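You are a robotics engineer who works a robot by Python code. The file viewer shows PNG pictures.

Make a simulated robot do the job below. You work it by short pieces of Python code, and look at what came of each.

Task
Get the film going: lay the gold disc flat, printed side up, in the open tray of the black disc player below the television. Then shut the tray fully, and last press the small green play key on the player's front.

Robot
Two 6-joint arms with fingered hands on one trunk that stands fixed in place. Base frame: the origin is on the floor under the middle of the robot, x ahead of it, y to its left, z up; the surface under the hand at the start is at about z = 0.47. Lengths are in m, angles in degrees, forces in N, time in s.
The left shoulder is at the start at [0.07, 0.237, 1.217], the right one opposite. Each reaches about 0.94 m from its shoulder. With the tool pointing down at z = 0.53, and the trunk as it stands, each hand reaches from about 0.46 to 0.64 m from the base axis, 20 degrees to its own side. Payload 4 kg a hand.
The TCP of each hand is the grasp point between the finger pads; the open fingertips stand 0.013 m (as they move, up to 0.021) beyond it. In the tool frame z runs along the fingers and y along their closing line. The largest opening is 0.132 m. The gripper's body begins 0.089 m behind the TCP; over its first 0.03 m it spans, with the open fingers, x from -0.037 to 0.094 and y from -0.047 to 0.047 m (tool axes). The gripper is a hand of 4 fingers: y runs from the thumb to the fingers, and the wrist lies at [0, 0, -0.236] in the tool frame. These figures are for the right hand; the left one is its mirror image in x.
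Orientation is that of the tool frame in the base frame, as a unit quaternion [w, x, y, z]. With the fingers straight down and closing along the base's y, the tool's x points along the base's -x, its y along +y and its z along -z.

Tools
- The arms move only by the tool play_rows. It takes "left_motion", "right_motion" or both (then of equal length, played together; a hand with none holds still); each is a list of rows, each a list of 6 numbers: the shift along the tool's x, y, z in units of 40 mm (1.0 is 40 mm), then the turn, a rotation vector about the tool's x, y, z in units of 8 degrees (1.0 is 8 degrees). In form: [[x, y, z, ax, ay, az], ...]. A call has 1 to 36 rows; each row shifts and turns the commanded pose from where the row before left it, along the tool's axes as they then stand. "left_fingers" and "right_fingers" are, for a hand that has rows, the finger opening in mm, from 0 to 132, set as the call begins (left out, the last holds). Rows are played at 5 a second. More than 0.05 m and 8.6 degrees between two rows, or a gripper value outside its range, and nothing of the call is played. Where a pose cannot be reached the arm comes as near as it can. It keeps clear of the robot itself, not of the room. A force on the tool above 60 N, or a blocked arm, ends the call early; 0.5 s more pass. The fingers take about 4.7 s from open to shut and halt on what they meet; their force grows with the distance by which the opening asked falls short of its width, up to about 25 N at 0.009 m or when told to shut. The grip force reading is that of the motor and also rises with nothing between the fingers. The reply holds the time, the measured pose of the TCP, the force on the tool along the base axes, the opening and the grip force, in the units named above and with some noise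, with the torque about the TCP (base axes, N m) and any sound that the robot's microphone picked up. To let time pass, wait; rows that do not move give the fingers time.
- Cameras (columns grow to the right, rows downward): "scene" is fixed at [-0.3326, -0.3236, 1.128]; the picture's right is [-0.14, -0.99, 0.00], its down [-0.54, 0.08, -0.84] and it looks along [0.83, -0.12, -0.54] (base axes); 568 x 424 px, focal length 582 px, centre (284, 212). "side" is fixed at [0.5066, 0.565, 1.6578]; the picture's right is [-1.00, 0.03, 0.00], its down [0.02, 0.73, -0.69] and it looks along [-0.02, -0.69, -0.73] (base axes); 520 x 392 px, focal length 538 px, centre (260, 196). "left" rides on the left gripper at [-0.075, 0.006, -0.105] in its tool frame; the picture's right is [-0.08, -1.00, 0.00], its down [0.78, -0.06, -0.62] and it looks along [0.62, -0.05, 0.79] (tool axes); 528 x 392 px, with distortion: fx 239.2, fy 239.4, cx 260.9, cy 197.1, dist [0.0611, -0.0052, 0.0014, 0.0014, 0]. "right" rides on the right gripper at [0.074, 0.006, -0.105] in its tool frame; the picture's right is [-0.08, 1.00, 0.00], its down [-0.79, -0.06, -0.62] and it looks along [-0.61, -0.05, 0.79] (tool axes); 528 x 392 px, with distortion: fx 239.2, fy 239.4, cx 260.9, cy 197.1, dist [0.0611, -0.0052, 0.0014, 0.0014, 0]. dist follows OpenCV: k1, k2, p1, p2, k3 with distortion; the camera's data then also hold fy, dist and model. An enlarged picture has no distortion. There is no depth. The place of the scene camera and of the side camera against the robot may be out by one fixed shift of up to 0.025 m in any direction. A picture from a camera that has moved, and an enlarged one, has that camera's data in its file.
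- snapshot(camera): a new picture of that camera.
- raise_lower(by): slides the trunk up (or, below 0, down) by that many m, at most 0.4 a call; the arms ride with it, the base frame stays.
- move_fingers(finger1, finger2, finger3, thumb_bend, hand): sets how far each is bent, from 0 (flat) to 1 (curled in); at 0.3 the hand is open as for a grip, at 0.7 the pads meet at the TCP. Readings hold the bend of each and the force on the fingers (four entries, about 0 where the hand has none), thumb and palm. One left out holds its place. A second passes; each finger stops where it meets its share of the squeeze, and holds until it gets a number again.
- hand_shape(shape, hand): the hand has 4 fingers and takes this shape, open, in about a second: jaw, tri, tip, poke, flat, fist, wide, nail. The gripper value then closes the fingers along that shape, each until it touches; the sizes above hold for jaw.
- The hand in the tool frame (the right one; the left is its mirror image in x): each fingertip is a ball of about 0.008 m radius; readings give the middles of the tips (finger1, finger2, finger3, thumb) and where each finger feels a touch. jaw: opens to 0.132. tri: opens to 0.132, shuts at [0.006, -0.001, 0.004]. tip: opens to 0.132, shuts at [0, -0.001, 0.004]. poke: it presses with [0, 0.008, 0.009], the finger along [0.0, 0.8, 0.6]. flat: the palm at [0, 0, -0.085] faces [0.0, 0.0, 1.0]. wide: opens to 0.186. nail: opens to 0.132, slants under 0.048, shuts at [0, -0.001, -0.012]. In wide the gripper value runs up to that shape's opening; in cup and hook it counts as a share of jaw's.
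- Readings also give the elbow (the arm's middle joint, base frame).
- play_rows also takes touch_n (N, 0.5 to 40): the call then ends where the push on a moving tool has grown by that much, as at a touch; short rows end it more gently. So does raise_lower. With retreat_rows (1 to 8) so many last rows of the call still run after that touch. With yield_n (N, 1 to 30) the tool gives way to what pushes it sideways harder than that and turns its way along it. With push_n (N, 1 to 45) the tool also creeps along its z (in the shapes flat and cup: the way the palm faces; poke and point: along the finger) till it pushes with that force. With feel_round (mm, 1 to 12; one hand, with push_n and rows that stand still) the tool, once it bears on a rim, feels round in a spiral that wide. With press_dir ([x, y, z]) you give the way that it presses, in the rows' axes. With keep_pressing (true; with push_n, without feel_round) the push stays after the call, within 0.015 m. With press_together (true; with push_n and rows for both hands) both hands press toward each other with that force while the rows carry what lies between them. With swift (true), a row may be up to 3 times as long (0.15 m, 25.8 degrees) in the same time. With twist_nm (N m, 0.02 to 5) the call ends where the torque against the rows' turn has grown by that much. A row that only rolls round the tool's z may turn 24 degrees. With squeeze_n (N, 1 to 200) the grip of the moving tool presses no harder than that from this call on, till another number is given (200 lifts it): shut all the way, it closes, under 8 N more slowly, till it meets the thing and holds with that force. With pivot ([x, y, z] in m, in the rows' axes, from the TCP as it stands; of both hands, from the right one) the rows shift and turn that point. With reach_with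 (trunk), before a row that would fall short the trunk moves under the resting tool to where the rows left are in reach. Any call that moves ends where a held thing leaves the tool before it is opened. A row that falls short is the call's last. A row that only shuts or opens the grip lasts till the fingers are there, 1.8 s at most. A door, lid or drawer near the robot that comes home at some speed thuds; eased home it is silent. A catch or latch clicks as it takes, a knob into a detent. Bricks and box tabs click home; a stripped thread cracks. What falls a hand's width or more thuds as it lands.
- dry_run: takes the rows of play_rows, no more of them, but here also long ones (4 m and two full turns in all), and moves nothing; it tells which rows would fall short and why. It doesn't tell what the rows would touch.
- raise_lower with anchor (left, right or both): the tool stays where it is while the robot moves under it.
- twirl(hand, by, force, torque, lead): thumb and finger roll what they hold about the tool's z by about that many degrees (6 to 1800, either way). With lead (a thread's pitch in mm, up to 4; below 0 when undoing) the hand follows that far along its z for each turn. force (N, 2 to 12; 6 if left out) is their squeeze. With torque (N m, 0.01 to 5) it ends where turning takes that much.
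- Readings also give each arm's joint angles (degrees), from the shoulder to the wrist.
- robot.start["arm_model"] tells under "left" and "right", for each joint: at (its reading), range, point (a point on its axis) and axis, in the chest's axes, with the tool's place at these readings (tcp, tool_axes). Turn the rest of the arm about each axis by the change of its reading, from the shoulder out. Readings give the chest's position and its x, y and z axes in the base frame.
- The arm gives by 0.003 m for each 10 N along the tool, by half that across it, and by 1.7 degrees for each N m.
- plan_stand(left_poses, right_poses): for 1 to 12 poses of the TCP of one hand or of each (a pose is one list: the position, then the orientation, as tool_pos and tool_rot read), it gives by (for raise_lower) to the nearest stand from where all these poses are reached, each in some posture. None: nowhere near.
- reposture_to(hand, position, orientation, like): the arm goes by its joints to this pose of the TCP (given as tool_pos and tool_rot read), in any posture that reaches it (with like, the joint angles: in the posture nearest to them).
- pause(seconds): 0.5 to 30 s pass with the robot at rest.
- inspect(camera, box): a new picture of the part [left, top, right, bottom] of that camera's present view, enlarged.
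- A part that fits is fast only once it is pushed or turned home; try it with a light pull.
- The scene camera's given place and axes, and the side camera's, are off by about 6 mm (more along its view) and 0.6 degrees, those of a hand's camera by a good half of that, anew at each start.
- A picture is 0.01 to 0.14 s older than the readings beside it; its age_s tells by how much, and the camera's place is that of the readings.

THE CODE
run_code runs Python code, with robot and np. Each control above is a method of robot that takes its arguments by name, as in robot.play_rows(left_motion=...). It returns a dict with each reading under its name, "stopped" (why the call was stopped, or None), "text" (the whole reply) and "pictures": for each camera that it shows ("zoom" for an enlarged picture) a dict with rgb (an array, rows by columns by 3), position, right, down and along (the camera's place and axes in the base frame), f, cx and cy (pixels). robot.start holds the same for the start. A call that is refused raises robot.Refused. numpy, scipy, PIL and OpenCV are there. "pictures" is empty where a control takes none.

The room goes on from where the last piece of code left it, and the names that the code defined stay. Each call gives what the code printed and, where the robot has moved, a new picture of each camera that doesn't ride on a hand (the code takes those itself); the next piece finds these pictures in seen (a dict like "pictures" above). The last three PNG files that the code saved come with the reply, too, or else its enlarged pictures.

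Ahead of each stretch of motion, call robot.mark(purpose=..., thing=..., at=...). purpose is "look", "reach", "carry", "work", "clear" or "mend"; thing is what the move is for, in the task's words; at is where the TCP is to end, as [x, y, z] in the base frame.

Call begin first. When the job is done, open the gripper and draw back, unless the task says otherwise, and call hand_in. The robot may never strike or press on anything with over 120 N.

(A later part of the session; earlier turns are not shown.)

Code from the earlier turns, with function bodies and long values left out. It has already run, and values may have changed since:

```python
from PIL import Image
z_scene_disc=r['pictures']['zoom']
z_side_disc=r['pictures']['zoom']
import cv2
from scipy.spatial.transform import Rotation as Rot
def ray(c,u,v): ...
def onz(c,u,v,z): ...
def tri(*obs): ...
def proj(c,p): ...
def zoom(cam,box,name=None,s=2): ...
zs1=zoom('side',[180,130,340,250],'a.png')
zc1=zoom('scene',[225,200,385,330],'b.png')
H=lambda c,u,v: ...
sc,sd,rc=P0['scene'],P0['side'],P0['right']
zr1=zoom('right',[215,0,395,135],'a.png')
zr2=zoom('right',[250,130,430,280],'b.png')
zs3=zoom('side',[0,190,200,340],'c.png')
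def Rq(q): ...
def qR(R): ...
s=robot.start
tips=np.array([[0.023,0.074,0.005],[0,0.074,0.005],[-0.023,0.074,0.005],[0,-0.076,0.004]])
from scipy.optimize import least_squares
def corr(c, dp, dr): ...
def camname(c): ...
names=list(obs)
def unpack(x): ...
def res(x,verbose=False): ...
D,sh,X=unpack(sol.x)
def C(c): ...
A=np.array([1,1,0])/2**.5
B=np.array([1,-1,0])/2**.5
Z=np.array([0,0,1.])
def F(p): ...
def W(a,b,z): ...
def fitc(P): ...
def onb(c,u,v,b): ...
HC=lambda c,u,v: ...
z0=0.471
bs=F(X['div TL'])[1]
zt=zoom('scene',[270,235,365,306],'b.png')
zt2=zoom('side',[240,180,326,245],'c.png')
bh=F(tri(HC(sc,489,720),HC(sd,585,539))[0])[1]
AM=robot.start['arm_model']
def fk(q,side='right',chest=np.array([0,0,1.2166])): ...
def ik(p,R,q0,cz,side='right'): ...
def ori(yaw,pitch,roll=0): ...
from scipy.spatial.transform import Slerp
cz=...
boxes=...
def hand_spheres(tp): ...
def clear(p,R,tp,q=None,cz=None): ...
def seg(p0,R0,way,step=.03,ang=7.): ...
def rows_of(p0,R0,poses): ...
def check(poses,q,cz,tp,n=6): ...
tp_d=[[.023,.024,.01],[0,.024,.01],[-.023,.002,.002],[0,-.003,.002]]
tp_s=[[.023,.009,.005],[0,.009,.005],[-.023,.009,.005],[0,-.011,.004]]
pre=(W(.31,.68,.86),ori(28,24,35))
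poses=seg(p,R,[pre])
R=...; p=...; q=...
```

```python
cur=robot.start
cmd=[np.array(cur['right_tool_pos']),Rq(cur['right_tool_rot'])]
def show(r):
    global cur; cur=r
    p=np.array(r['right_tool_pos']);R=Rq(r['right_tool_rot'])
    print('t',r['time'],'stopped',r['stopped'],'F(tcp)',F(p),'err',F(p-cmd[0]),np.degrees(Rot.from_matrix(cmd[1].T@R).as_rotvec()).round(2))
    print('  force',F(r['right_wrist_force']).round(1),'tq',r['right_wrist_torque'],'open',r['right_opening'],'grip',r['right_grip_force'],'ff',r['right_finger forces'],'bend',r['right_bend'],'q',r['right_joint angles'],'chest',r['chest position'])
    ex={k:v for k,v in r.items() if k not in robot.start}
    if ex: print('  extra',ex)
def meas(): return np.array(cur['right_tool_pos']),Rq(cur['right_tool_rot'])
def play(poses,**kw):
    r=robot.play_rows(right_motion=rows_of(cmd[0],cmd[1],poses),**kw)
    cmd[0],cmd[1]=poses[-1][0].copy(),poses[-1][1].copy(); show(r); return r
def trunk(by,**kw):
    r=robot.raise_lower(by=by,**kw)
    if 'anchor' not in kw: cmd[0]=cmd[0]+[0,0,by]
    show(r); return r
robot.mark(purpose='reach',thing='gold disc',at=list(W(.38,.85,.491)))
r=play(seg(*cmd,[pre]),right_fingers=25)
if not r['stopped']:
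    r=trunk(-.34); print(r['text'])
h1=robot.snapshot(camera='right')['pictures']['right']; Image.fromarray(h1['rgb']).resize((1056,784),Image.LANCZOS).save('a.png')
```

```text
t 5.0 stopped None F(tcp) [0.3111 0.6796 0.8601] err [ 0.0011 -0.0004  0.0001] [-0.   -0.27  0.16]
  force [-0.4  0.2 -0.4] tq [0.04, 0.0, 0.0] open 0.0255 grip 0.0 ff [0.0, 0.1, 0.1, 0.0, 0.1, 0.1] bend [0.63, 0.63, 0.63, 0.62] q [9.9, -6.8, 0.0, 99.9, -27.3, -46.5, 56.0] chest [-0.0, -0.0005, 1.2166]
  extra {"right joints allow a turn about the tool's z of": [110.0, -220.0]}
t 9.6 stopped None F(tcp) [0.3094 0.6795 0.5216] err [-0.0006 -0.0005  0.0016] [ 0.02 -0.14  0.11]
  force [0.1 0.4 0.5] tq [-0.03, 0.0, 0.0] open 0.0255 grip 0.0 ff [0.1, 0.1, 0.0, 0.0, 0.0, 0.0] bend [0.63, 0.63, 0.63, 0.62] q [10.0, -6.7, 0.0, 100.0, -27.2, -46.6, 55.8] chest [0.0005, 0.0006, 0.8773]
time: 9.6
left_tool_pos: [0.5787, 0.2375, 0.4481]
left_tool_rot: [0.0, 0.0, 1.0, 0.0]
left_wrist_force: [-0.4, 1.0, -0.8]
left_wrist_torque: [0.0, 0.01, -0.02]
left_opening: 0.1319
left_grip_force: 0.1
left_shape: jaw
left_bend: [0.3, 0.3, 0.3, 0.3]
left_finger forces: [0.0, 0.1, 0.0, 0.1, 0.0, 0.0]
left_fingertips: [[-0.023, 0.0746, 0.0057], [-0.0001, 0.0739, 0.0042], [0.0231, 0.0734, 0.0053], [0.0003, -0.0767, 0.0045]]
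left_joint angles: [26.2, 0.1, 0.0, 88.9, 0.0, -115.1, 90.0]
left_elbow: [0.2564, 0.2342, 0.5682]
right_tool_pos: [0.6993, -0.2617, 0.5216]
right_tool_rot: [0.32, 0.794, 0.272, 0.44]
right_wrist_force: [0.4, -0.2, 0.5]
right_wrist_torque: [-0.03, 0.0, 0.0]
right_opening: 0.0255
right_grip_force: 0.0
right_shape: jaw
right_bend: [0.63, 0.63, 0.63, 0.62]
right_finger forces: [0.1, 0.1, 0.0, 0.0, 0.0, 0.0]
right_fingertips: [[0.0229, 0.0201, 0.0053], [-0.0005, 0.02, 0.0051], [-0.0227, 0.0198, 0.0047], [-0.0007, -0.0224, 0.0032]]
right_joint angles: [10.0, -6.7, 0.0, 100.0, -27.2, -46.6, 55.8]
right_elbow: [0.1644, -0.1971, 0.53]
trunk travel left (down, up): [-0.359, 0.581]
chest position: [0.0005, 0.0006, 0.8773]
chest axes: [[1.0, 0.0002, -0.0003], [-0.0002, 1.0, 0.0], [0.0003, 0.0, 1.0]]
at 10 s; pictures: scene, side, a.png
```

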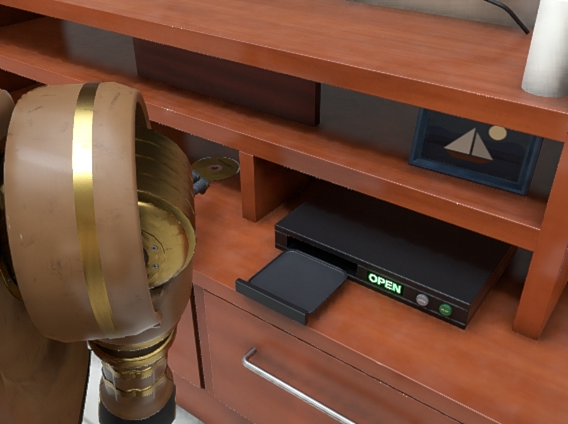

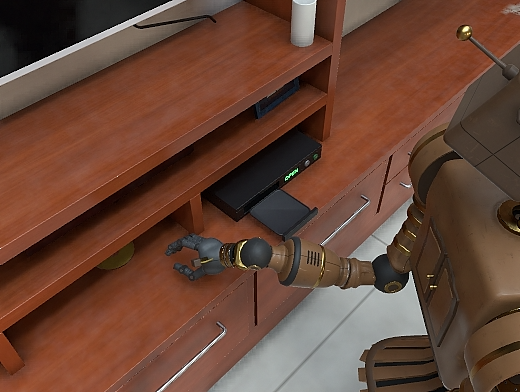

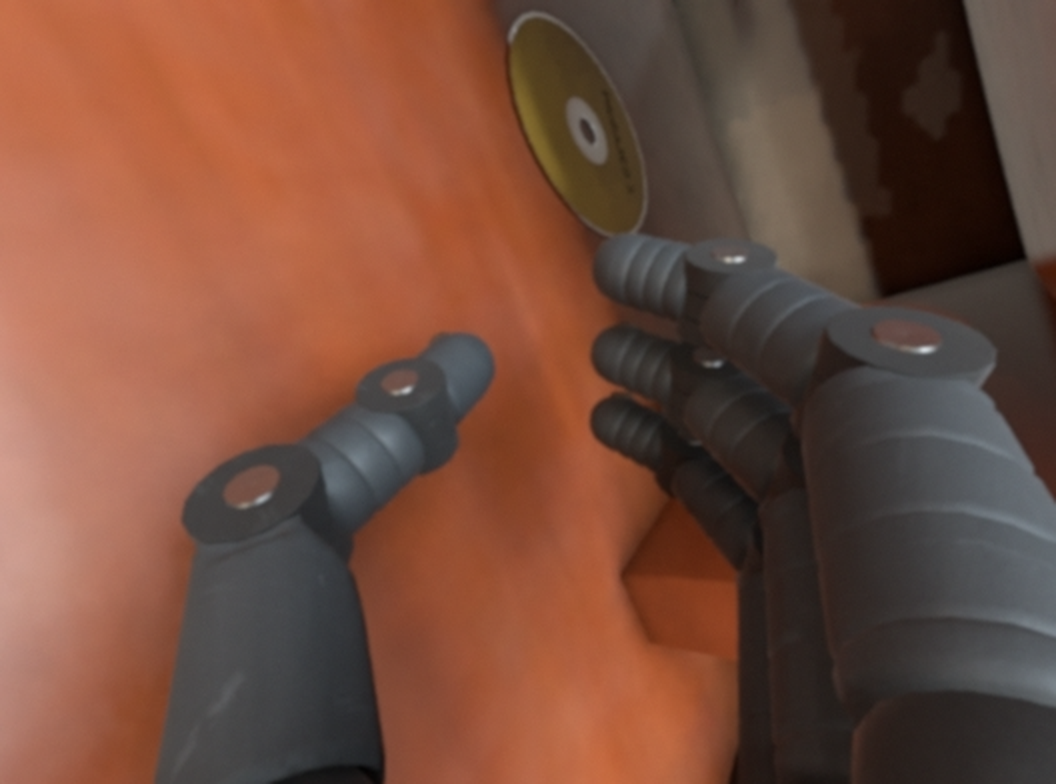

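```python
def tool_pt(c,u,v,x,pose):
    o,d=ray(c,u,v); p,R=pose; o=R.T@(o-p); d=R.T@d; return o+d*(x-o[0])/d[0]
pose1=meas(); pose0=(np.array(s['right_tool_pos']),Rq(s['right_tool_rot']))
print('open  f DIP,PIP',[tool_pt(*HC(rc,u,v),.033,pose0) for u,v in [(958,248),(1045,352)]],'th',[tool_pt(*HC(rc,u,v),.0115,pose0) for u,v in [(214,395),(198,505)]])
print('25mm  f DIP,PIP',[tool_pt(*HC(h1,u,v),.033,pose1) for u,v in [(730,254),(905,335)]],'th',[tool_pt(*HC(h1,u,v),.0115,pose1) for u,v in [(399,381),(251,485)]])
tp=np.array(cur['right_fingertips']); print(proj(C(h1),tp@pose1[1].T+pose1[0])*2+.5)
print('hole',F(onz(*HC(h1,587,131),.473)))
c_,r_,e_=fitc([onz(*HC(h1,u,v),.473) for u,v in [(533,11),(506,60),(530,145),(570,210),(622,238),(649,200),(630,120),(580,38)]]); print(F([*c_,0]),r_,e_)
r=robot.move_fingers(finger1=.68,finger2=.68,finger3=.68,thumb_bend=1.0,hand='right'); show(r); print(r['right_fingertips'])
def snap(name='a.png'):
    h=robot.snapshot(camera='right')['pictures']['right']; Image.fromarray(h['rgb']).resize((1056,784),Image.LANCZOS).save(name); return h
h2=snap(); pose2=meas()
z_=zoom('side',[150,215,260,298],'b.png')
```

```text
open  f DIP,PIP [array([ 0.033 ,  0.0675, -0.0202]), array([ 0.033 ,  0.0574, -0.0496])] th [array([ 0.0115, -0.0697, -0.0184]), array([ 0.0115, -0.0568, -0.048 ])]
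25mm  f DIP,PIP [array([ 0.033 ,  0.0348, -0.0083]), array([ 0.033 ,  0.0471, -0.0398])] th [array([ 0.0115, -0.0337, -0.013 ]), array([ 0.0115, -0.0535, -0.0412])]
[[634.4749 279.3383]
 [627.8207 364.2332]
 [622.8309 428.8778]
 [465.2802 379.1642]]
hole [0.3997 0.8513 0.473 ]
[0.3994 0.8524 0.    ] 0.06047915553964688 [-0.0002  0.0004 -0.0005  0.0008 -0.0012  0.0012 -0.0007  0.0002]
t 10.8 stopped None F(tcp) [0.3113 0.6814 0.5201] err [0.0013 0.0014 0.0001] [ 0.02 -0.14  0.11]
  force [-0.1 -0.6 -0.1] tq [0.01, -0.04, -0.02] open 0.0248 grip 0.1 ff [0.0, 0.0, 0.0, 0.0, 0.0, 0.0] bend [0.68, 0.62, 0.68, 0.98] q [10.0, -6.7, 0.0, 99.9, -27.2, -46.5, 55.9] chest [0.0005, 0.0006, 0.8776]
  extra {'left_mean force': [0.04, -0.09, -0.05], 'right_mean force': [0.04, 0.04, -0.23]}
[[0.0233, 0.0104, 0.0048], [-0.0005, 0.019, 0.0068], [-0.0232, 0.0109, 0.0039], [0.0001, 0.0219, -0.0256]]
at 11 s; pictures: scene, side, a.png, b.png
```

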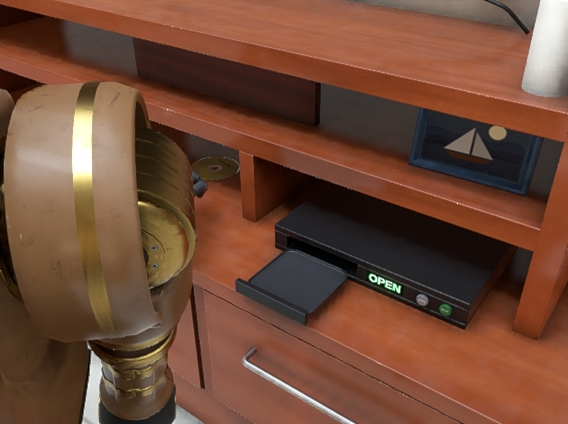

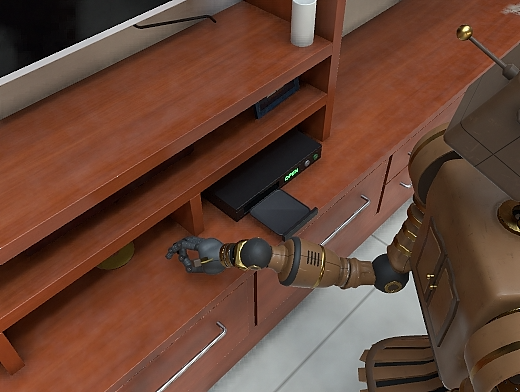

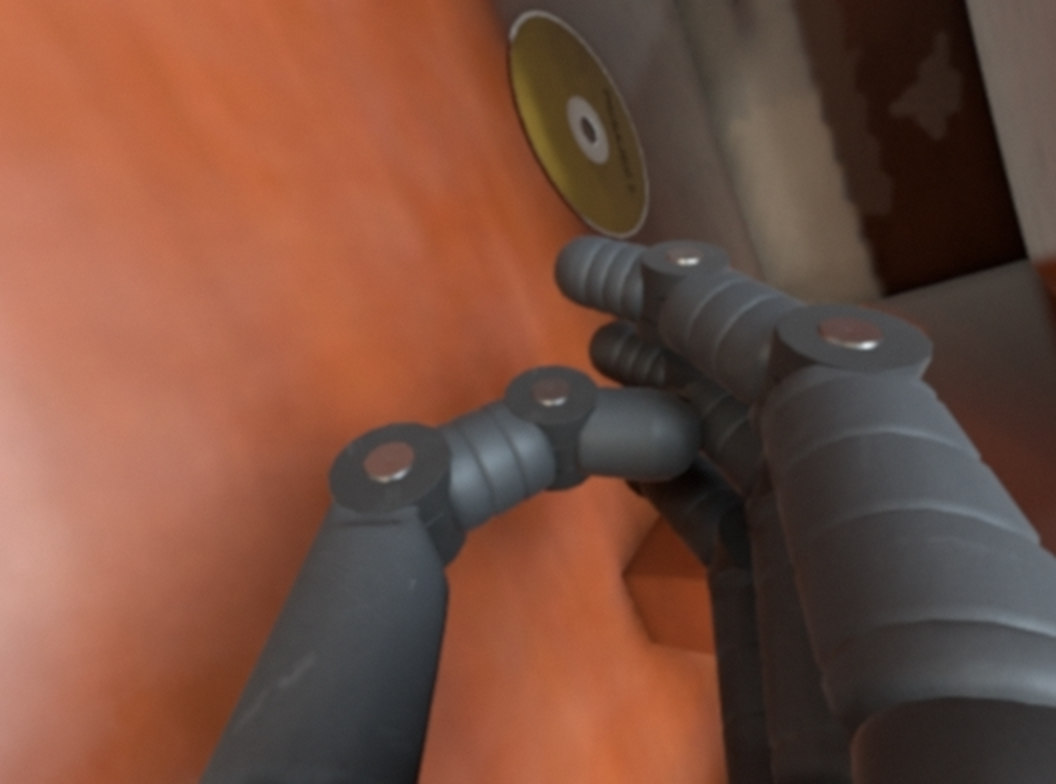

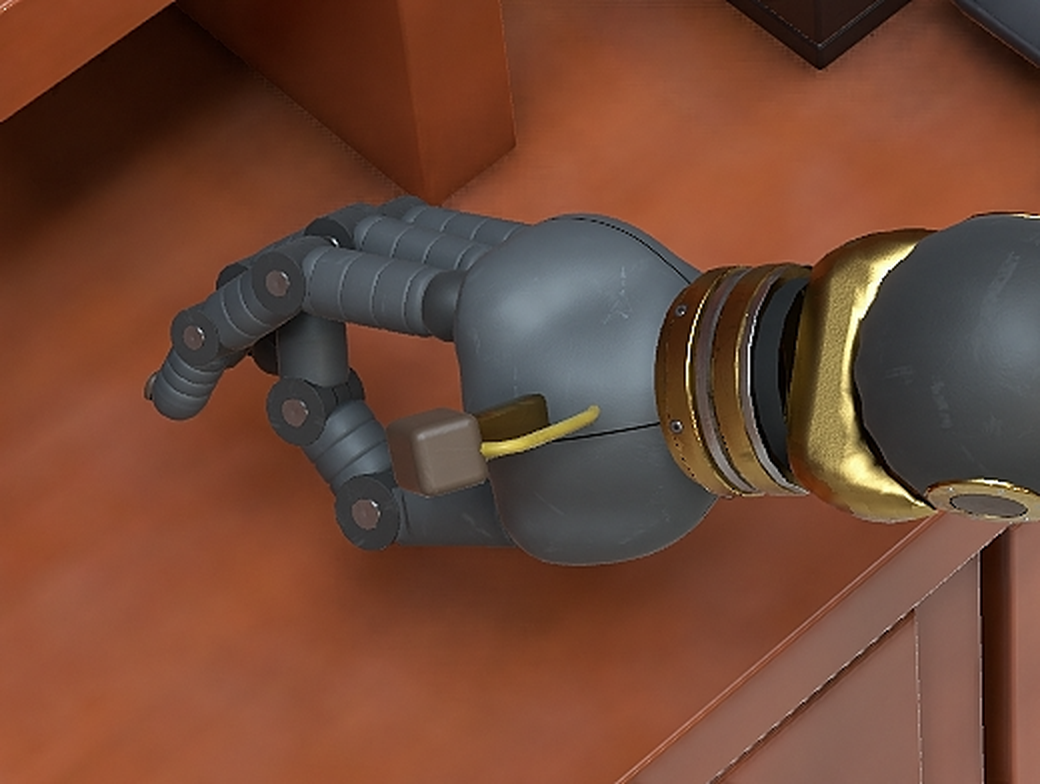

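```python
print('f DIP,PIP',[tool_pt(*HC(h2,u,v),.033,pose2) for u,v in [(684,256),(849,331)]],'th',[tool_pt(*HC(h2,u,v),.0115,pose2) for u,v in [(550,391),(388,460)]])
print('side: f DIP,PIP',[tool_pt(*HC(z_,u,v),.033,cmd) for u,v in [(194,335),(277,282)]],'th',[tool_pt(*HC(z_,u,v),.0115,cmd) for u,v in [(295,412),(366,513)]])
print(proj(C(z_),np.array(cur['right_fingertips'])@cmd[1].T+cmd[0])*2+.5)
def hand_spheres(J):
    S=[]
    for i,(t,dip,pip) in enumerate(J):
        x=[.023,0,-.023,0][i]; sg=1 if i<3 else -1; nm=['f1','f2','f3','th'][i]
        t,dip,pip,base=[np.array([x,*v]) for v in (t,dip,pip,(sg*.027,-.1))]
        r0,r1,r2=(.008,.009,.0105) if i<3 else (.0092,.0102,.0115)
        S+=[(nm+'tip',t,r0),(nm+'d',(t+dip)/2,r0),(nm+'dip',dip,r1),(nm+'m',(dip+pip)/2,r1),(nm+'pip',pip,r2),(nm+'p',(pip+base)/2,r2)]
    for z in (-.108,-.125):
        for an in np.arange(8)*np.pi/4: S.append(('body',np.array([.018*np.clip(1.2*np.cos(an),-1,1),.026*np.clip(1.2*np.sin(an),-1,1),z]),.021))
    S+=[('cam',np.array([.08,.006,-.113]),.018),('box',np.array([-.048,0,-.112]),.016),('box',np.array([-.048,0,-.138]),.016),('neck',np.array([0,0,-.16]),.032),('neck',np.array([0,0,-.19]),.031),('wrist',np.array([0,0,-.236]),.041)]
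    return S
f68=((.0105,.0045),(.026,-.008),(.041,-.038)); f62=((.0195,.0055),(.034,-.009),(.048,-.040)); t98=((.022,-.0256),(-.003,-.02),(-.031,-.037))
J_d=[f68,f62,f68,t98]
im=cv2.resize(z_['rgb'],None,fx=2,fy=2)
for n,c,r_ in hand_spheres(J_d):
    w=cmd[0]+cmd[1]@c; uv=proj(C(z_),w)[0]*2; cv2.circle(im,(int(uv[0]),int(uv[1])),int(2*z_['f']*r_/np.linalg.norm(w-z_['position'])),(0,255,0),1)
Image.fromarray(im).save('a.png')
f3=np.array([-.023,.0105,.0045])
for yaw in (30,40):
  for roll in (40,45,50,55):
    for pit in (18,22,26,30):
        R=ori(yaw,pit,roll); p=W(.378,.845,.481)-R@f3; c=clear(p,R,J_d)
        print(yaw,roll,pit,{k:round(float(c[k])*1000) for k in ('thpip-ledge','thp-ledge','body-ledge','box-ledge','cam-shelf1','body-shelf1','wrist-shelf1','wrist-div','box-div','neck-div')})
```

```text
f DIP,PIP [array([ 0.033 ,  0.0248, -0.0128]), array([ 0.033 ,  0.0391, -0.0422])] th [array([ 0.0115, -0.0017, -0.0239]), array([ 0.0115, -0.0311, -0.0409])]
side: f DIP,PIP [array([ 0.033 ,  0.0291, -0.0097]), array([ 0.033 ,  0.0421, -0.0403])] th [array([ 0.0115,  0.0011, -0.0217]), array([ 0.0115, -0.0279, -0.0389])]
[[184.8636 394.6866]
 [224.8223 341.3743]
 [286.2592 347.5817]
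 [316.8517 326.0658]]
30 40 18 {'thpip-ledge': -5, 'thp-ledge': 6, 'body-ledge': 5, 'box-ledge': 7, 'cam-shelf1': 30, 'body-shelf1': 51, 'wrist-shelf1': 72, 'wrist-div': 82, 'box-div': 72, 'neck-div': 84}
30 40 22 {'thpip-ledge': -2, 'thp-ledge': 11, 'body-ledge': 13, 'box-ledge': 15, 'cam-shelf1': 23, 'body-shelf1': 43, 'wrist-shelf1': 60, 'wrist-div': 80, 'box-div': 73, 'neck-div': 84}
30 40 26 {'thpip-ledge': 1, 'thp-ledge': 17, 'body-ledge': 20, 'box-ledge': 23, 'cam-shelf1': 18, 'body-shelf1': 36, 'wrist-shelf1': 48, 'wrist-div': 78, 'box-div': 74, 'neck-div': 85}
30 40 30 {'thpip-ledge': 5, 'thp-ledge': 22, 'body-ledge': 28, 'box-ledge': 31, 'cam-shelf1': 12, 'body-shelf1': 29, 'wrist-shelf1': 37, 'wrist-div': 76, 'box-div': 76, 'neck-div': 86}
30 45 18 {'thpip-ledge': -1, 'thp-ledge': 10, 'body-ledge': 7, 'box-ledge': 6, 'cam-shelf1': 23, 'body-shelf1': 49, 'wrist-shelf1': 71, 'wrist-div': 81, 'box-div': 74, 'neck-div': 83}
30 45 22 {'thpip-ledge': 2, 'thp-ledge': 15, 'body-ledge': 15, 'box-ledge': 14, 'cam-shelf1': 17, 'body-shelf1': 41, 'wrist-shelf1': 58, 'wrist-div': 79, 'box-div': 75, 'neck-div': 84}
30 45 26 {'thpip-ledge': 5, 'thp-ledge': 20, 'body-ledge': 23, 'box-ledge': 23, 'cam-shelf1': 11, 'body-shelf1': 34, 'wrist-shelf1': 46, 'wrist-div': 77, 'box-div': 76, 'neck-div': 84}
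30 45 30 {'thpip-ledge': 8, 'thp-ledge': 25, 'body-ledge': 30, 'box-ledge': 31, 'cam-shelf1': 6, 'body-shelf1': 27, 'wrist-shelf1': 35, 'wrist-div': 75, 'box-div': 78, 'neck-div': 85}
30 50 18 {'thpip-ledge': 3, 'thp-ledge': 14, 'body-ledge': 9, 'box-ledge': 5, 'cam-shelf1': 17, 'body-shelf1': 48, 'wrist-shelf1': 69, 'wrist-div': 80, 'box-div': 76, 'neck-div': 83}
30 50 22 {'thpip-ledge': 6, 'thp-ledge': 19, 'body-ledge': 17, 'box-ledge': 14, 'cam-shelf1': 11, 'body-shelf1': 40, 'wrist-shelf1': 56, 'wrist-div': 78, 'box-div': 77, 'neck-div': 83}
30 50 26 {'thpip-ledge': 9, 'thp-ledge': 24, 'body-ledge': 25, 'box-ledge': 22, 'cam-shelf1': 6, 'body-shelf1': 33, 'wrist-shelf1': 44, 'wrist-div': 76, 'box-div': 78, 'neck-div': 83}
30 50 30 {'thpip-ledge': 11, 'thp-ledge': 28, 'body-ledge': 32, 'box-ledge': 30, 'cam-shelf1': 1, 'body-shelf1': 26, 'wrist-shelf1': 33, 'wrist-div': 74, 'box-div': 79, 'neck-div': 84}
30 55 18 {'thpip-ledge': 7, 'thp-ledge': 17, 'body-ledge': 12, 'box-ledge': 5, 'cam-shelf1': 11, 'body-shelf1': 46, 'wrist-shelf1': 67, 'wrist-div': 79, 'box-div': 78, 'neck-div': 81}
30 55 22 {'thpip-ledge': 9, 'thp-ledge': 22, 'body-ledge': 20, 'box-ledge': 13, 'cam-shelf1': 6, 'body-shelf1': 39, 'wrist-shelf1': 54, 'wrist-div': 77, 'box-div': 79, 'neck-div': 82}
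30 55 26 {'thpip-ledge': 12, 'thp-ledge': 27, 'body-ledge': 27, 'box-ledge': 21, 'cam-shelf1': 0, 'body-shelf1': 32, 'wrist-shelf1': 43, 'wrist-div': 75, 'box-div': 80, 'neck-div': 82}
30 55 30 {'thpip-ledge': 15, 'thp-ledge': 32, 'body-ledge': 35, 'box-ledge': 29, 'cam-shelf1': -4, 'body-shelf1': 25, 'wrist-shelf1': 32, 'wrist-div': 73, 'box-div': 81, 'neck-div': 84}
40 40 18 {'thpip-ledge': -5, 'thp-ledge': 6, 'body-ledge': 5, 'box-ledge': 7, 'cam-shelf1': 30, 'body-shelf1': 51, 'wrist-shelf1': 57, 'wrist-div': 46, 'box-div': 53, 'neck-div': 52}
40 40 22 {'thpip-ledge': -2, 'thp-ledge': 11, 'body-ledge': 13, 'box-ledge': 15, 'cam-shelf1': 23, 'body-shelf1': 43, 'wrist-shelf1': 44, 'wrist-div': 44, 'box-div': 54, 'neck-div': 53}
40 40 26 {'thpip-ledge': 1, 'thp-ledge': 17, 'body-ledge': 20, 'box-ledge': 23, 'cam-shelf1': 18, 'body-shelf1': 36, 'wrist-shelf1': 31, 'wrist-div': 42, 'box-div': 56, 'neck-div': 54}
40 40 30 {'thpip-ledge': 5, 'thp-ledge': 22, 'body-ledge': 28, 'box-ledge': 31, 'cam-shelf1': 12, 'body-shelf1': 29, 'wrist-shelf1': 20, 'wrist-div': 41, 'box-div': 58, 'neck-div': 57}
40 45 18 {'thpip-ledge': -1, 'thp-ledge': 10, 'body-ledge': 7, 'box-ledge': 6, 'cam-shelf1': 23, 'body-shelf1': 49, 'wrist-shelf1': 55, 'wrist-div': 45, 'box-div': 55, 'neck-div': 51}
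40 45 22 {'thpip-ledge': 2, 'thp-ledge': 15, 'body-ledge': 15, 'box-ledge': 14, 'cam-shelf1': 17, 'body-shelf1': 41, 'wrist-shelf1': 42, 'wrist-div': 43, 'box-div': 56, 'neck-div': 52}
40 45 26 {'thpip-ledge': 5, 'thp-ledge': 20, 'body-ledge': 23, 'box-ledge': 23, 'cam-shelf1': 11, 'body-shelf1': 34, 'wrist-shelf1': 30, 'wrist-div': 41, 'box-div': 57, 'neck-div': 54}
40 45 30 {'thpip-ledge': 8, 'thp-ledge': 25, 'body-ledge': 30, 'box-ledge': 31, 'cam-shelf1': 6, 'body-shelf1': 27, 'wrist-shelf1': 18, 'wrist-div': 40, 'box-div': 59, 'neck-div': 56}
40 50 18 {'thpip-ledge': 3, 'thp-ledge': 14, 'body-ledge': 9, 'box-ledge': 5, 'cam-shelf1': 17, 'body-shelf1': 48, 'wrist-shelf1': 53, 'wrist-div': 44, 'box-div': 56, 'neck-div': 51}
40 50 22 {'thpip-ledge': 6, 'thp-ledge': 19, 'body-ledge': 17, 'box-ledge': 14, 'cam-shelf1': 11, 'body-shelf1': 40, 'wrist-shelf1': 40, 'wrist-div': 42, 'box-div': 57, 'neck-div': 52}
40 50 26 {'thpip-ledge': 9, 'thp-ledge': 24, 'body-ledge': 25, 'box-ledge': 22, 'cam-shelf1': 6, 'body-shelf1': 33, 'wrist-shelf1': 28, 'wrist-div': 40, 'box-div': 59, 'neck-div': 54}
40 50 30 {'thpip-ledge': 11, 'thp-ledge': 28, 'body-ledge': 32, 'box-ledge': 30, 'cam-shelf1': 1, 'body-shelf1': 26, 'wrist-shelf1': 17, 'wrist-div': 39, 'box-div': 61, 'neck-div': 56}
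40 55 18 {'thpip-ledge': 7, 'thp-ledge': 17, 'body-ledge': 12, 'box-ledge': 5, 'cam-shelf1': 11, 'body-shelf1': 46, 'wrist-shelf1': 51, 'wrist-div': 43, 'box-div': 58, 'neck-div': 50}
40 55 22 {'thpip-ledge': 9, 'thp-ledge': 22, 'body-ledge': 20, 'box-ledge': 13, 'cam-shelf1': 6, 'body-shelf1': 39, 'wrist-shelf1': 38, 'wrist-div': 41, 'box-div': 59, 'neck-div': 51}
40 55 26 {'thpip-ledge': 12, 'thp-ledge': 27, 'body-ledge': 27, 'box-ledge': 21, 'cam-shelf1': 0, 'body-shelf1': 32, 'wrist-shelf1': 26, 'wrist-div': 39, 'box-div': 60, 'neck-div': 53}
40 55 30 {'thpip-ledge': 15, 'thp-ledge': 32, 'body-ledge': 35, 'box-ledge': 29, 'cam-shelf1': -4, 'body-shelf1': 25, 'wrist-shelf1': 15, 'wrist-div': 38, 'box-div': 62, 'neck-div': 55}
at 11 s; pictures: a.png
```

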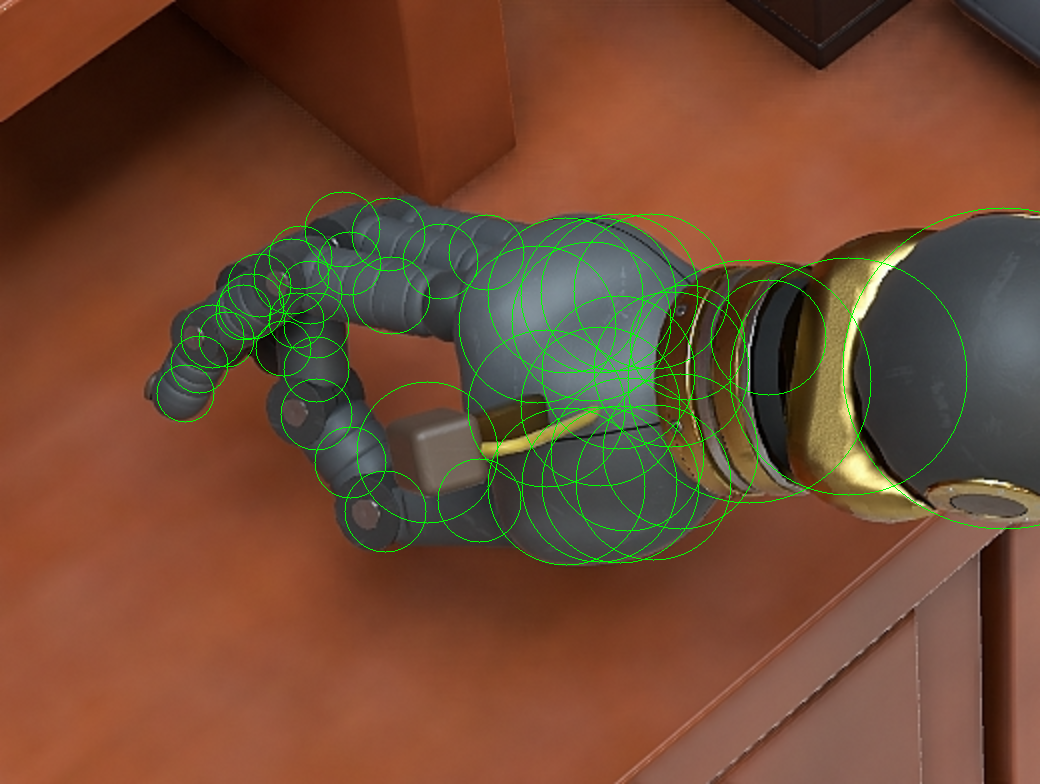

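```python
def at(pt,a,b,z,R): return (W(a,b,z)-R@pt,R)
Rd=ori(34,25,47)
q=np.array(cur['right_joint angles']); cz=cur['chest position'][2]
p1=seg(*cmd,[at(f3,.368,.822,.4875,Rd)+(.022,)]); q=check(p1,q,cz,J_d)
p2=seg(*p1[-1],[at(f3,.380,.845,.4845,Rd)+(.005,),at(f3,.380,.845,.476,Rd)+(.001,)]); q=check(p2,q,cz,J_d)
robot.mark(purpose='reach',thing='gold disc',at=list(at(f3,.380,.845,.481,Rd)[0]))
r=play(p1)
if not r['stopped']:
    r=play(p2,touch_n=2.0); print(r['text'])
    p,R=meas(); print('f3 tip',F(p+R@np.array(cur['right_fingertips'][2])))
h3=snap()
```

```text
n 7 ikerr 0.0 q [ 33.   2.   0.  62. -15. -32.  66.] min [ 13.  -5.   0.  62. -25. -45.  58.] max [ 33.   2.   0.  95. -15. -32.  66.]
    [('cam-shelf1', 7.5), ('f3tip-ledge', 8.5), ('thpip-ledge', 12.1), ('f3d-ledge', 15.9), ('thm-ledge', 18.5), ('f3dip-ledge', 22.4)]
n 15 ikerr 0.0 q [ 39.   3.   0.  51. -17. -26.  68.] min [ 34.   2.   0.  51. -17. -31.  66.] max [ 39.   3.   0.  61. -15. -26.  68.]
    [('f3tip-ledge', -3.0), ('thpip-ledge', 0.6), ('f3d-ledge', 4.4), ('cam-shelf1', 5.4), ('thm-ledge', 7.0), ('f3dip-ledge', 10.9)]
t 12.7 stopped None F(tcp) [0.3869 0.8103 0.499 ] err [-0.0005  0.0013  0.0008] [-0.09 -0.21  0.24]
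  force [-0.9 -0.2 -0.1] tq [-0.01, 0.03, 0.02] open 0.0296 grip 0.1 ff [0.0, 0.1, 0.0, 0.1, 0.0, 0.0] bend [0.68, 0.62, 0.68, 0.95] q [33.2, 2.2, 0.0, 62.8, -15.5, -32.7, 66.1] chest [0.0005, 0.0005, 0.8776]
  extra {"right joints allow a turn about the tool's z of": [100.0, -240.0]}
t 16.4 stopped stopped in row 15 (right hand): the force on the tool changed by as much as was asked; the commanded pose now lies on the row's line, as far along as the tool got F(tcp) [0.4007 0.8325 0.4893] err [0.0013 0.0005 0.0026] [-0.25 -0.36  0.1 ]
  force [0.1 1.4 2.4] tq [-0.05, 0.0, 0.0] open 0.0321 grip 1.0 ff [0.0, 0.0, 2.0, 0.0, 0.0, 0.0] bend [0.68, 0.62, 0.68, 1.0] q [39.0, 2.6, 0.0, 51.4, -17.3, -27.2, 68.4] chest [0.0004, 0.0007, 0.8776]
  extra {'right_touch': [None, None, [-0.0283, 0.0098, 0.0134], None], "right joints allow a turn about the tool's z of": [100.0, -240.0], 'stopped in row 15 (right hand)': "the force on the tool changed by as much as was asked; the commanded pose now lies on the row's line, as far along as the tool got"}
time: 16.4
left_tool_pos: [0.5795, 0.237, 0.448]
left_tool_rot: [0.0, 0.0, 1.0, 0.0]
left_wrist_force: [-0.3, -0.8, -0.5]
left_wrist_torque: [-0.01, 0.01, -0.02]
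left_opening: 0.1319
left_grip_force: 0.0
left_shape: jaw
left_bend: [0.3, 0.3, 0.3, 0.3]
left_finger forces: [0.0, 0.0, 0.1, 0.1, 0.1, 0.0]
left_fingertips: [[-0.023, 0.0746, 0.0057], [-0.0001, 0.0739, 0.0042], [0.0231, 0.0734, 0.0053], [0.0003, -0.0767, 0.0045]]
left_joint angles: [26.1, 0.0, 0.0, 89.0, 0.0, -115.1, 90.0]
left_elbow: [0.2534, 0.2385, 0.5697]
right_tool_pos: [0.872, -0.3053, 0.4893]
right_tool_rot: [0.246, 0.812, 0.23, 0.477]
right_wrist_force: [1.1, -0.9, 2.4]
right_wrist_torque: [-0.05, 0.0, 0.0]
right_opening: 0.0321
right_grip_force: 1.0
right_shape: fingers
right_bend: [0.68, 0.62, 0.68, 1.0]
right_finger forces: [0.0, 0.0, 2.0, 0.0, 0.0, 0.0]
right_fingertips: [[0.0233, 0.0104, 0.0048], [-0.0005, 0.019, 0.0068], [-0.0224, 0.0116, 0.0063], [-0.0001, 0.025, -0.0341]]
right_touch: [-, -, [-0.0283, 0.0098, 0.0134], -]
right_joint angles: [39.0, 2.6, 0.0, 51.4, -17.3, -27.2, 68.4]
right_elbow: [0.3212, -0.2537, 0.6168]
right joints allow a turn about the tool's z of: [100.0, -240.0]
trunk travel left (down, up): [-0.359, 0.581]
chest position: [0.0004, 0.0007, 0.8776]
chest axes: [[1.0, -0.0002, -0.0001], [0.0002, 1.0, -0.0001], [0.0001, 0.0001, 1.0]]
stopped in row 15 (right hand): the force on the tool changed by as much as was asked; the commanded pose now lies on the row's line, as far along as the tool got
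f3 tip [0.3821 0.8474 0.479 ]
at 16 s; pictures: scene, side, a.png
```

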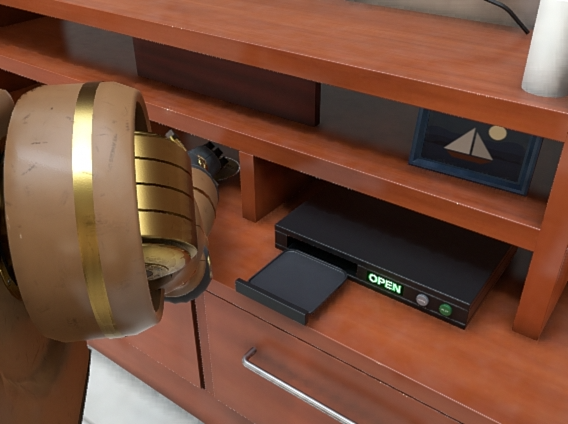

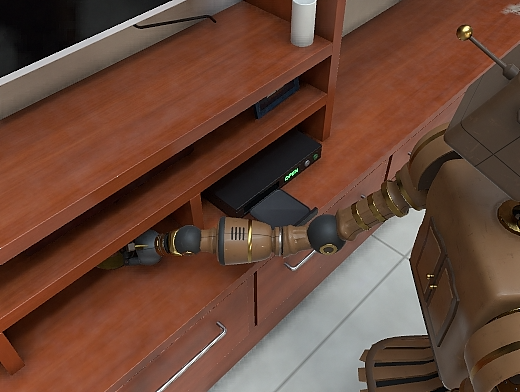

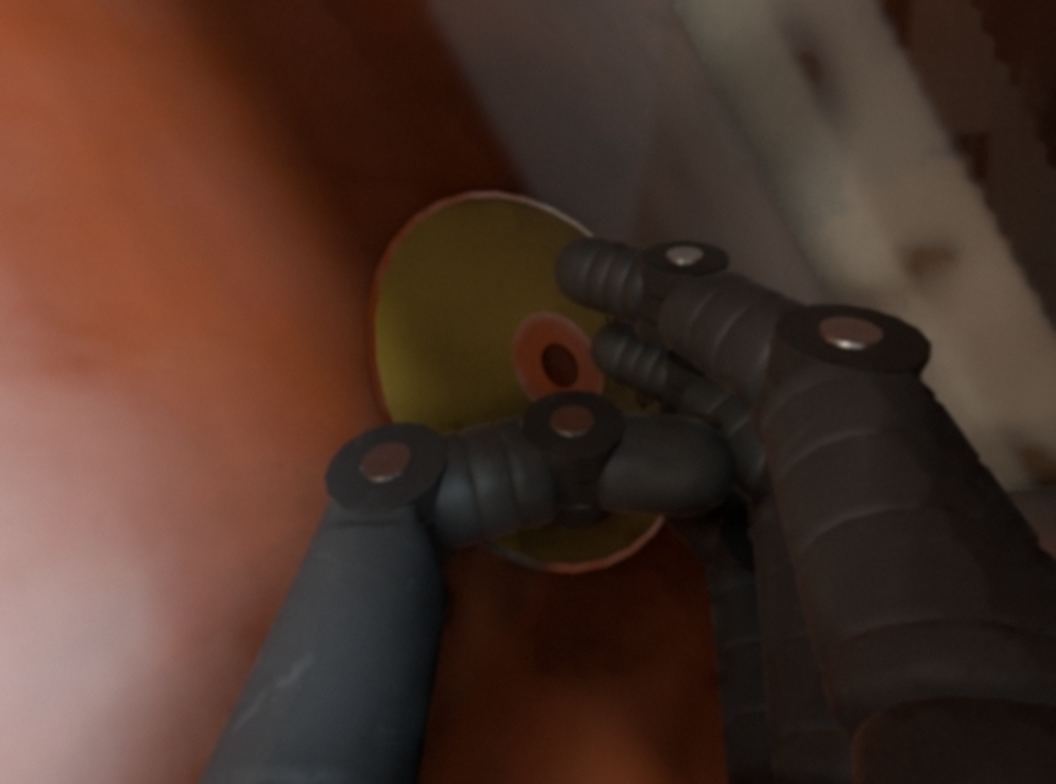

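```python
print('hole',F(onz(*HC(h3,559,365),.473)))
cmd[0][2]=0.4883
tip0=F(cmd[0]+cmd[1]@f3); print(tip0)
q=np.array(cur['right_joint angles'])
N=28
drag=[at(f3,tip0[0]+(.205-tip0[0])*t,tip0[1]+(.570-tip0[1])*t,tip0[2],ori(34+11*t,25,47)) for t in np.linspace(0,1,N+1)[1:]]
check(drag,q,cz,J_d,8)
down=[float(v) for v in cmd[1].T@[0,0,-1]]
robot.mark(purpose='work',thing='gold disc',at=list(drag[-1][0]))
r=play(drag[:7],push_n=3,press_dir=down); print(r['right_fingertips'])
h4=snap()
```

```text
hole [0.4003 0.8542 0.473 ]
[0.38   0.845  0.4776]
n 28 ikerr 0.0 q [-17.  -0.   0. 122.  -0. -41.  47.] min [-17.  -0.   0.  56. -15. -42.  47.] max [ 36.   3.   0. 122.  -0. -28.  66.]
    [('f3tip-ledge', -1.4), ('thpip-ledge', 2.3), ('f3d-ledge', 6.1), ('thm-ledge', 8.6), ('f3dip-ledge', 12.5), ('thdip-ledge', 13.7), ('cam-shelf1', 13.7), ('box-ledge', 16.8)]
t 18.2 stopped None F(tcp) [0.3555 0.7625 0.49  ] err [0.0006 0.0003 0.0017] [-0.51  0.12 -0.28]
  force [-0.1  1.4  5.3] tq [-0.13, -0.01, 0.01] open 0.0325 grip 2.3 ff [0.0, 0.1, 4.7, 0.0, 0.0, 0.0] bend [0.68, 0.62, 0.69, 0.97] q [22.6, 2.4, 0.0, 77.6, -10.3, -35.7, 60.3] chest [0.0002, 0.0008, 0.8776]
  extra {'right_touch': [None, None, [-0.0274, 0.0076, 0.0131], None], "right joints allow a turn about the tool's z of": [110.0, -230.0]}
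[[0.0233, 0.0104, 0.0048], [-0.0005, 0.019, 0.0068], [-0.0231, 0.0095, 0.0042], [-0.0001, 0.025, -0.0341]]
at 18 s; pictures: scene, side, a.png
```

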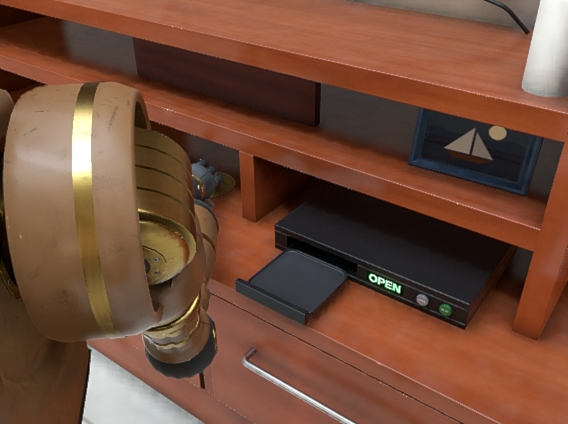

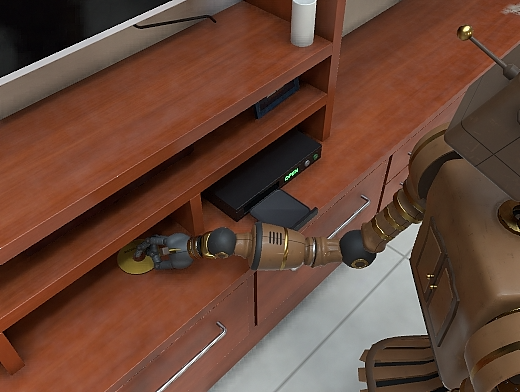

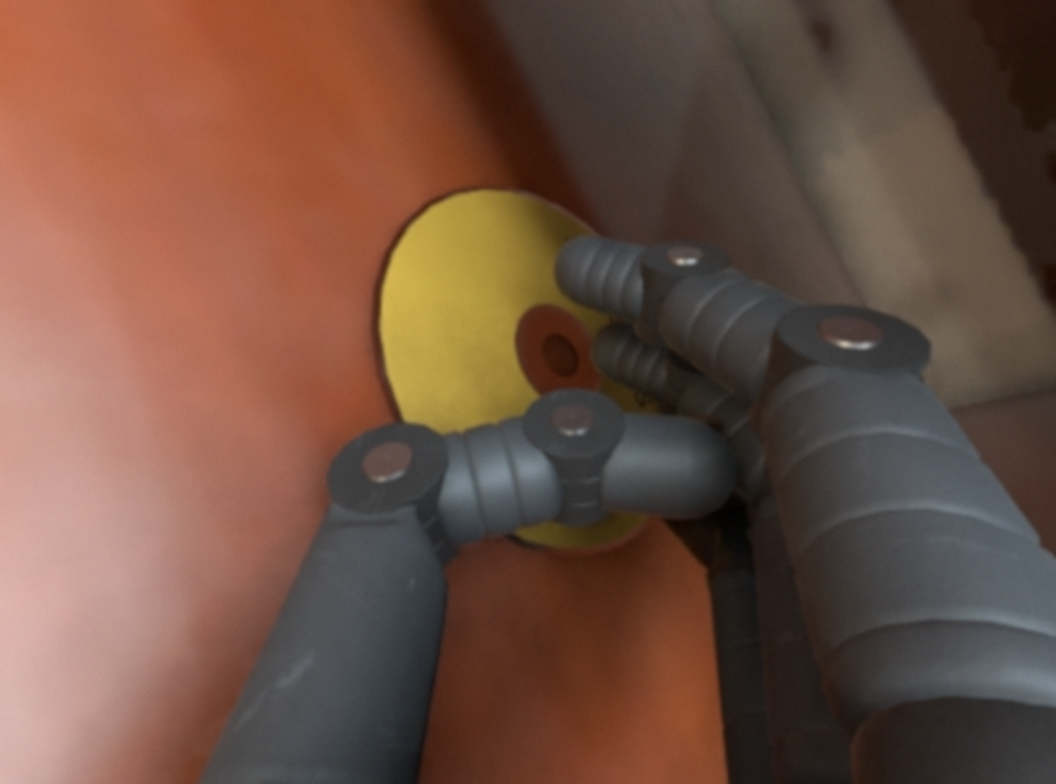

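```python
print('hole',F(onz(*HC(h4,560,355),.473)))
r=play(drag[7:]); print(r['right_fingertips'])
h5=snap(); z5=zoom('side',[170,225,290,315],'b.png')
```

```text
hole [0.3575 0.7853 0.473 ]
t 23.1 stopped None F(tcp) [0.2218 0.5543 0.4902] err [0.0003 0.0008 0.0019] [-0.36  0.08 -0.2 ]
  force [0.6 1.3 6.4] tq [-0.16, -0.1, 0.04] open 0.0328 grip 2.7 ff [0.1, 0.0, 5.4, 0.0, 0.1, 0.1] bend [0.68, 0.62, 0.67, 0.97] q [-16.6, -0.8, 0.0, 122.5, -0.6, -40.5, 46.5] chest [0.0003, 0.0008, 0.8776]
  extra {'right_touch': [None, None, [-0.0278, 0.0108, 0.016], None], "right joints allow a turn about the tool's z of": [120.0, -210.0]}
[[0.0233, 0.0104, 0.0048], [-0.0005, 0.019, 0.0068], [-0.0227, 0.0116, 0.0075], [-0.0001, 0.025, -0.0341]]
at 24 s; pictures: scene, side, a.png, b.png
```

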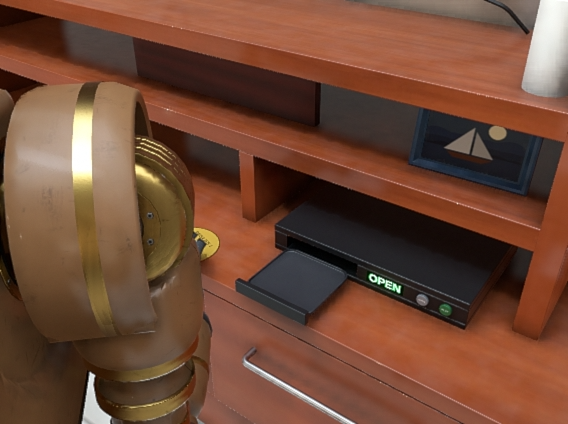

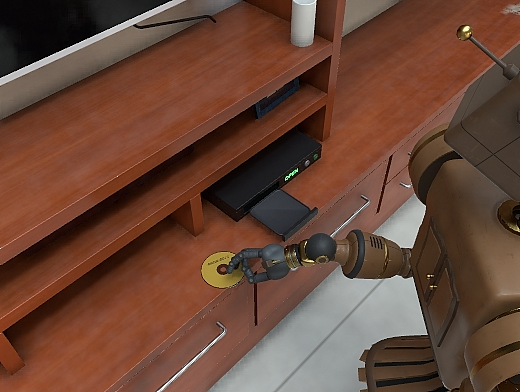

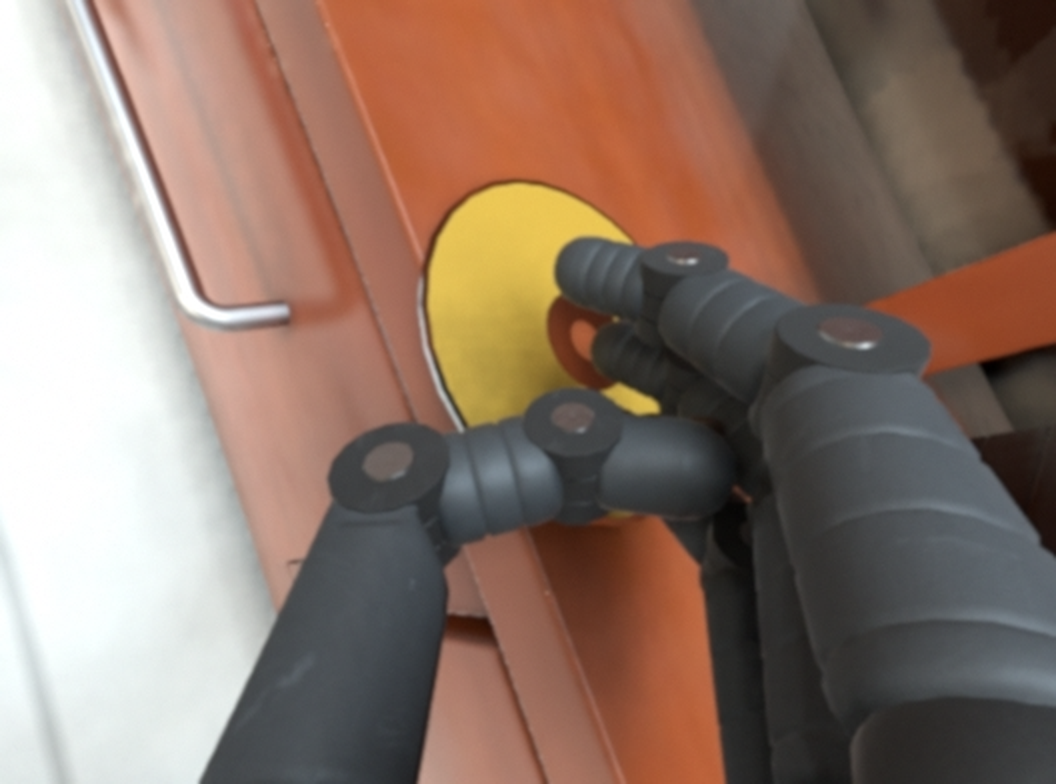

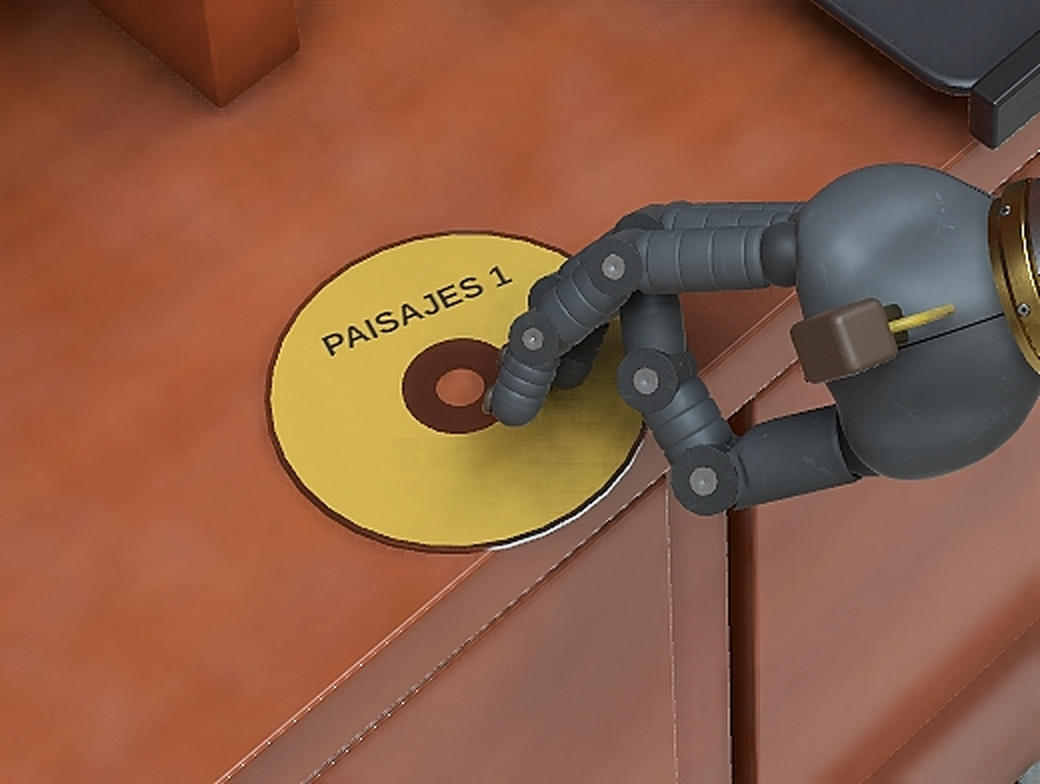

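```python
print('hole side',F(onz(*HC(z5,460,386),.473)),'hand',F(onz(*HC(h5,587,341),.473)))
print('edge side',[F(onz(*HC(z5,u,v),.471)) for u,v in [(216,783),(490,552),(795,293)]])
print('edge hand',[F(onz(*HC(h5,u,v),.471)) for u,v in [(319,3),(380,165),(420,255),(548,593),(622,780)]])
print(tri(HC(z5,460,386),HC(h5,587,341)))
p,R=meas(); print('tip',F(p+R@np.array(cur['right_fingertips'][2])),F(p+R@f3),F(onz(*HC(z5,568,367),.4805)))
```

```text
hole side [0.2302 0.5937 0.473 ] hand [0.2309 0.5895 0.473 ]
edge side [array([0.3733, 0.5448, 0.471 ]), array([0.2645, 0.5445, 0.471 ]), array([0.1323, 0.5448, 0.471 ])]
edge hand [array([0.3408, 0.5412, 0.471 ]), array([0.2923, 0.5404, 0.471 ]), array([0.2655, 0.5419, 0.471 ]), array([0.1709, 0.5411, 0.471 ]), array([0.1255, 0.5419, 0.471 ])]
(array([ 0.5826, -0.2564,  0.4713]), [0.0015, 0.0015])
tip [0.2071 0.5735 0.4793] [0.2053 0.5709 0.4797] [0.2057 0.5708 0.4805]
at 24 s; pictures: none, as the robot has not moved
```

```python
ps=seg(*cmd,[(cmd[0]+W(-.008,-.019,.0004),cmd[1],.0055)])
robot.mark(purpose='work',thing='gold disc',at=list(ps[-1][0]))
r=play(ps); print(r['right_fingertips'])
h6=snap(); z6=zoom('side',[170,225,290,315],'b.png')
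```

```text
t 25.1 stopped None F(tcp) [0.214  0.5354 0.4894] err [0.0004 0.0009 0.0007] [-0.45 -0.12 -0.16]
  force [-0.6  0.8  4.1] tq [-0.09, -0.01, -0.01] open 0.0328 grip 2.0 ff [0.1, 0.0, 3.4, 0.0, 0.0, 0.0] bend [0.68, 0.62, 0.68, 0.97] q [-19.9, -3.3, 0.0, 125.0, -0.9, -39.9, 44.3] chest [0.0003, 0.0006, 0.8776]
  extra {'right_touch': [None, None, [-0.0284, 0.0102, 0.0122], None], "right joints allow a turn about the tool's z of": [120.0, -210.0]}
[[0.0233, 0.0104, 0.0048], [-0.0005, 0.019, 0.0068], [-0.0223, 0.0115, 0.0043], [0.0005, 0.0245, -0.0346]]
at 25 s; pictures: scene, side, a.png, b.png
```

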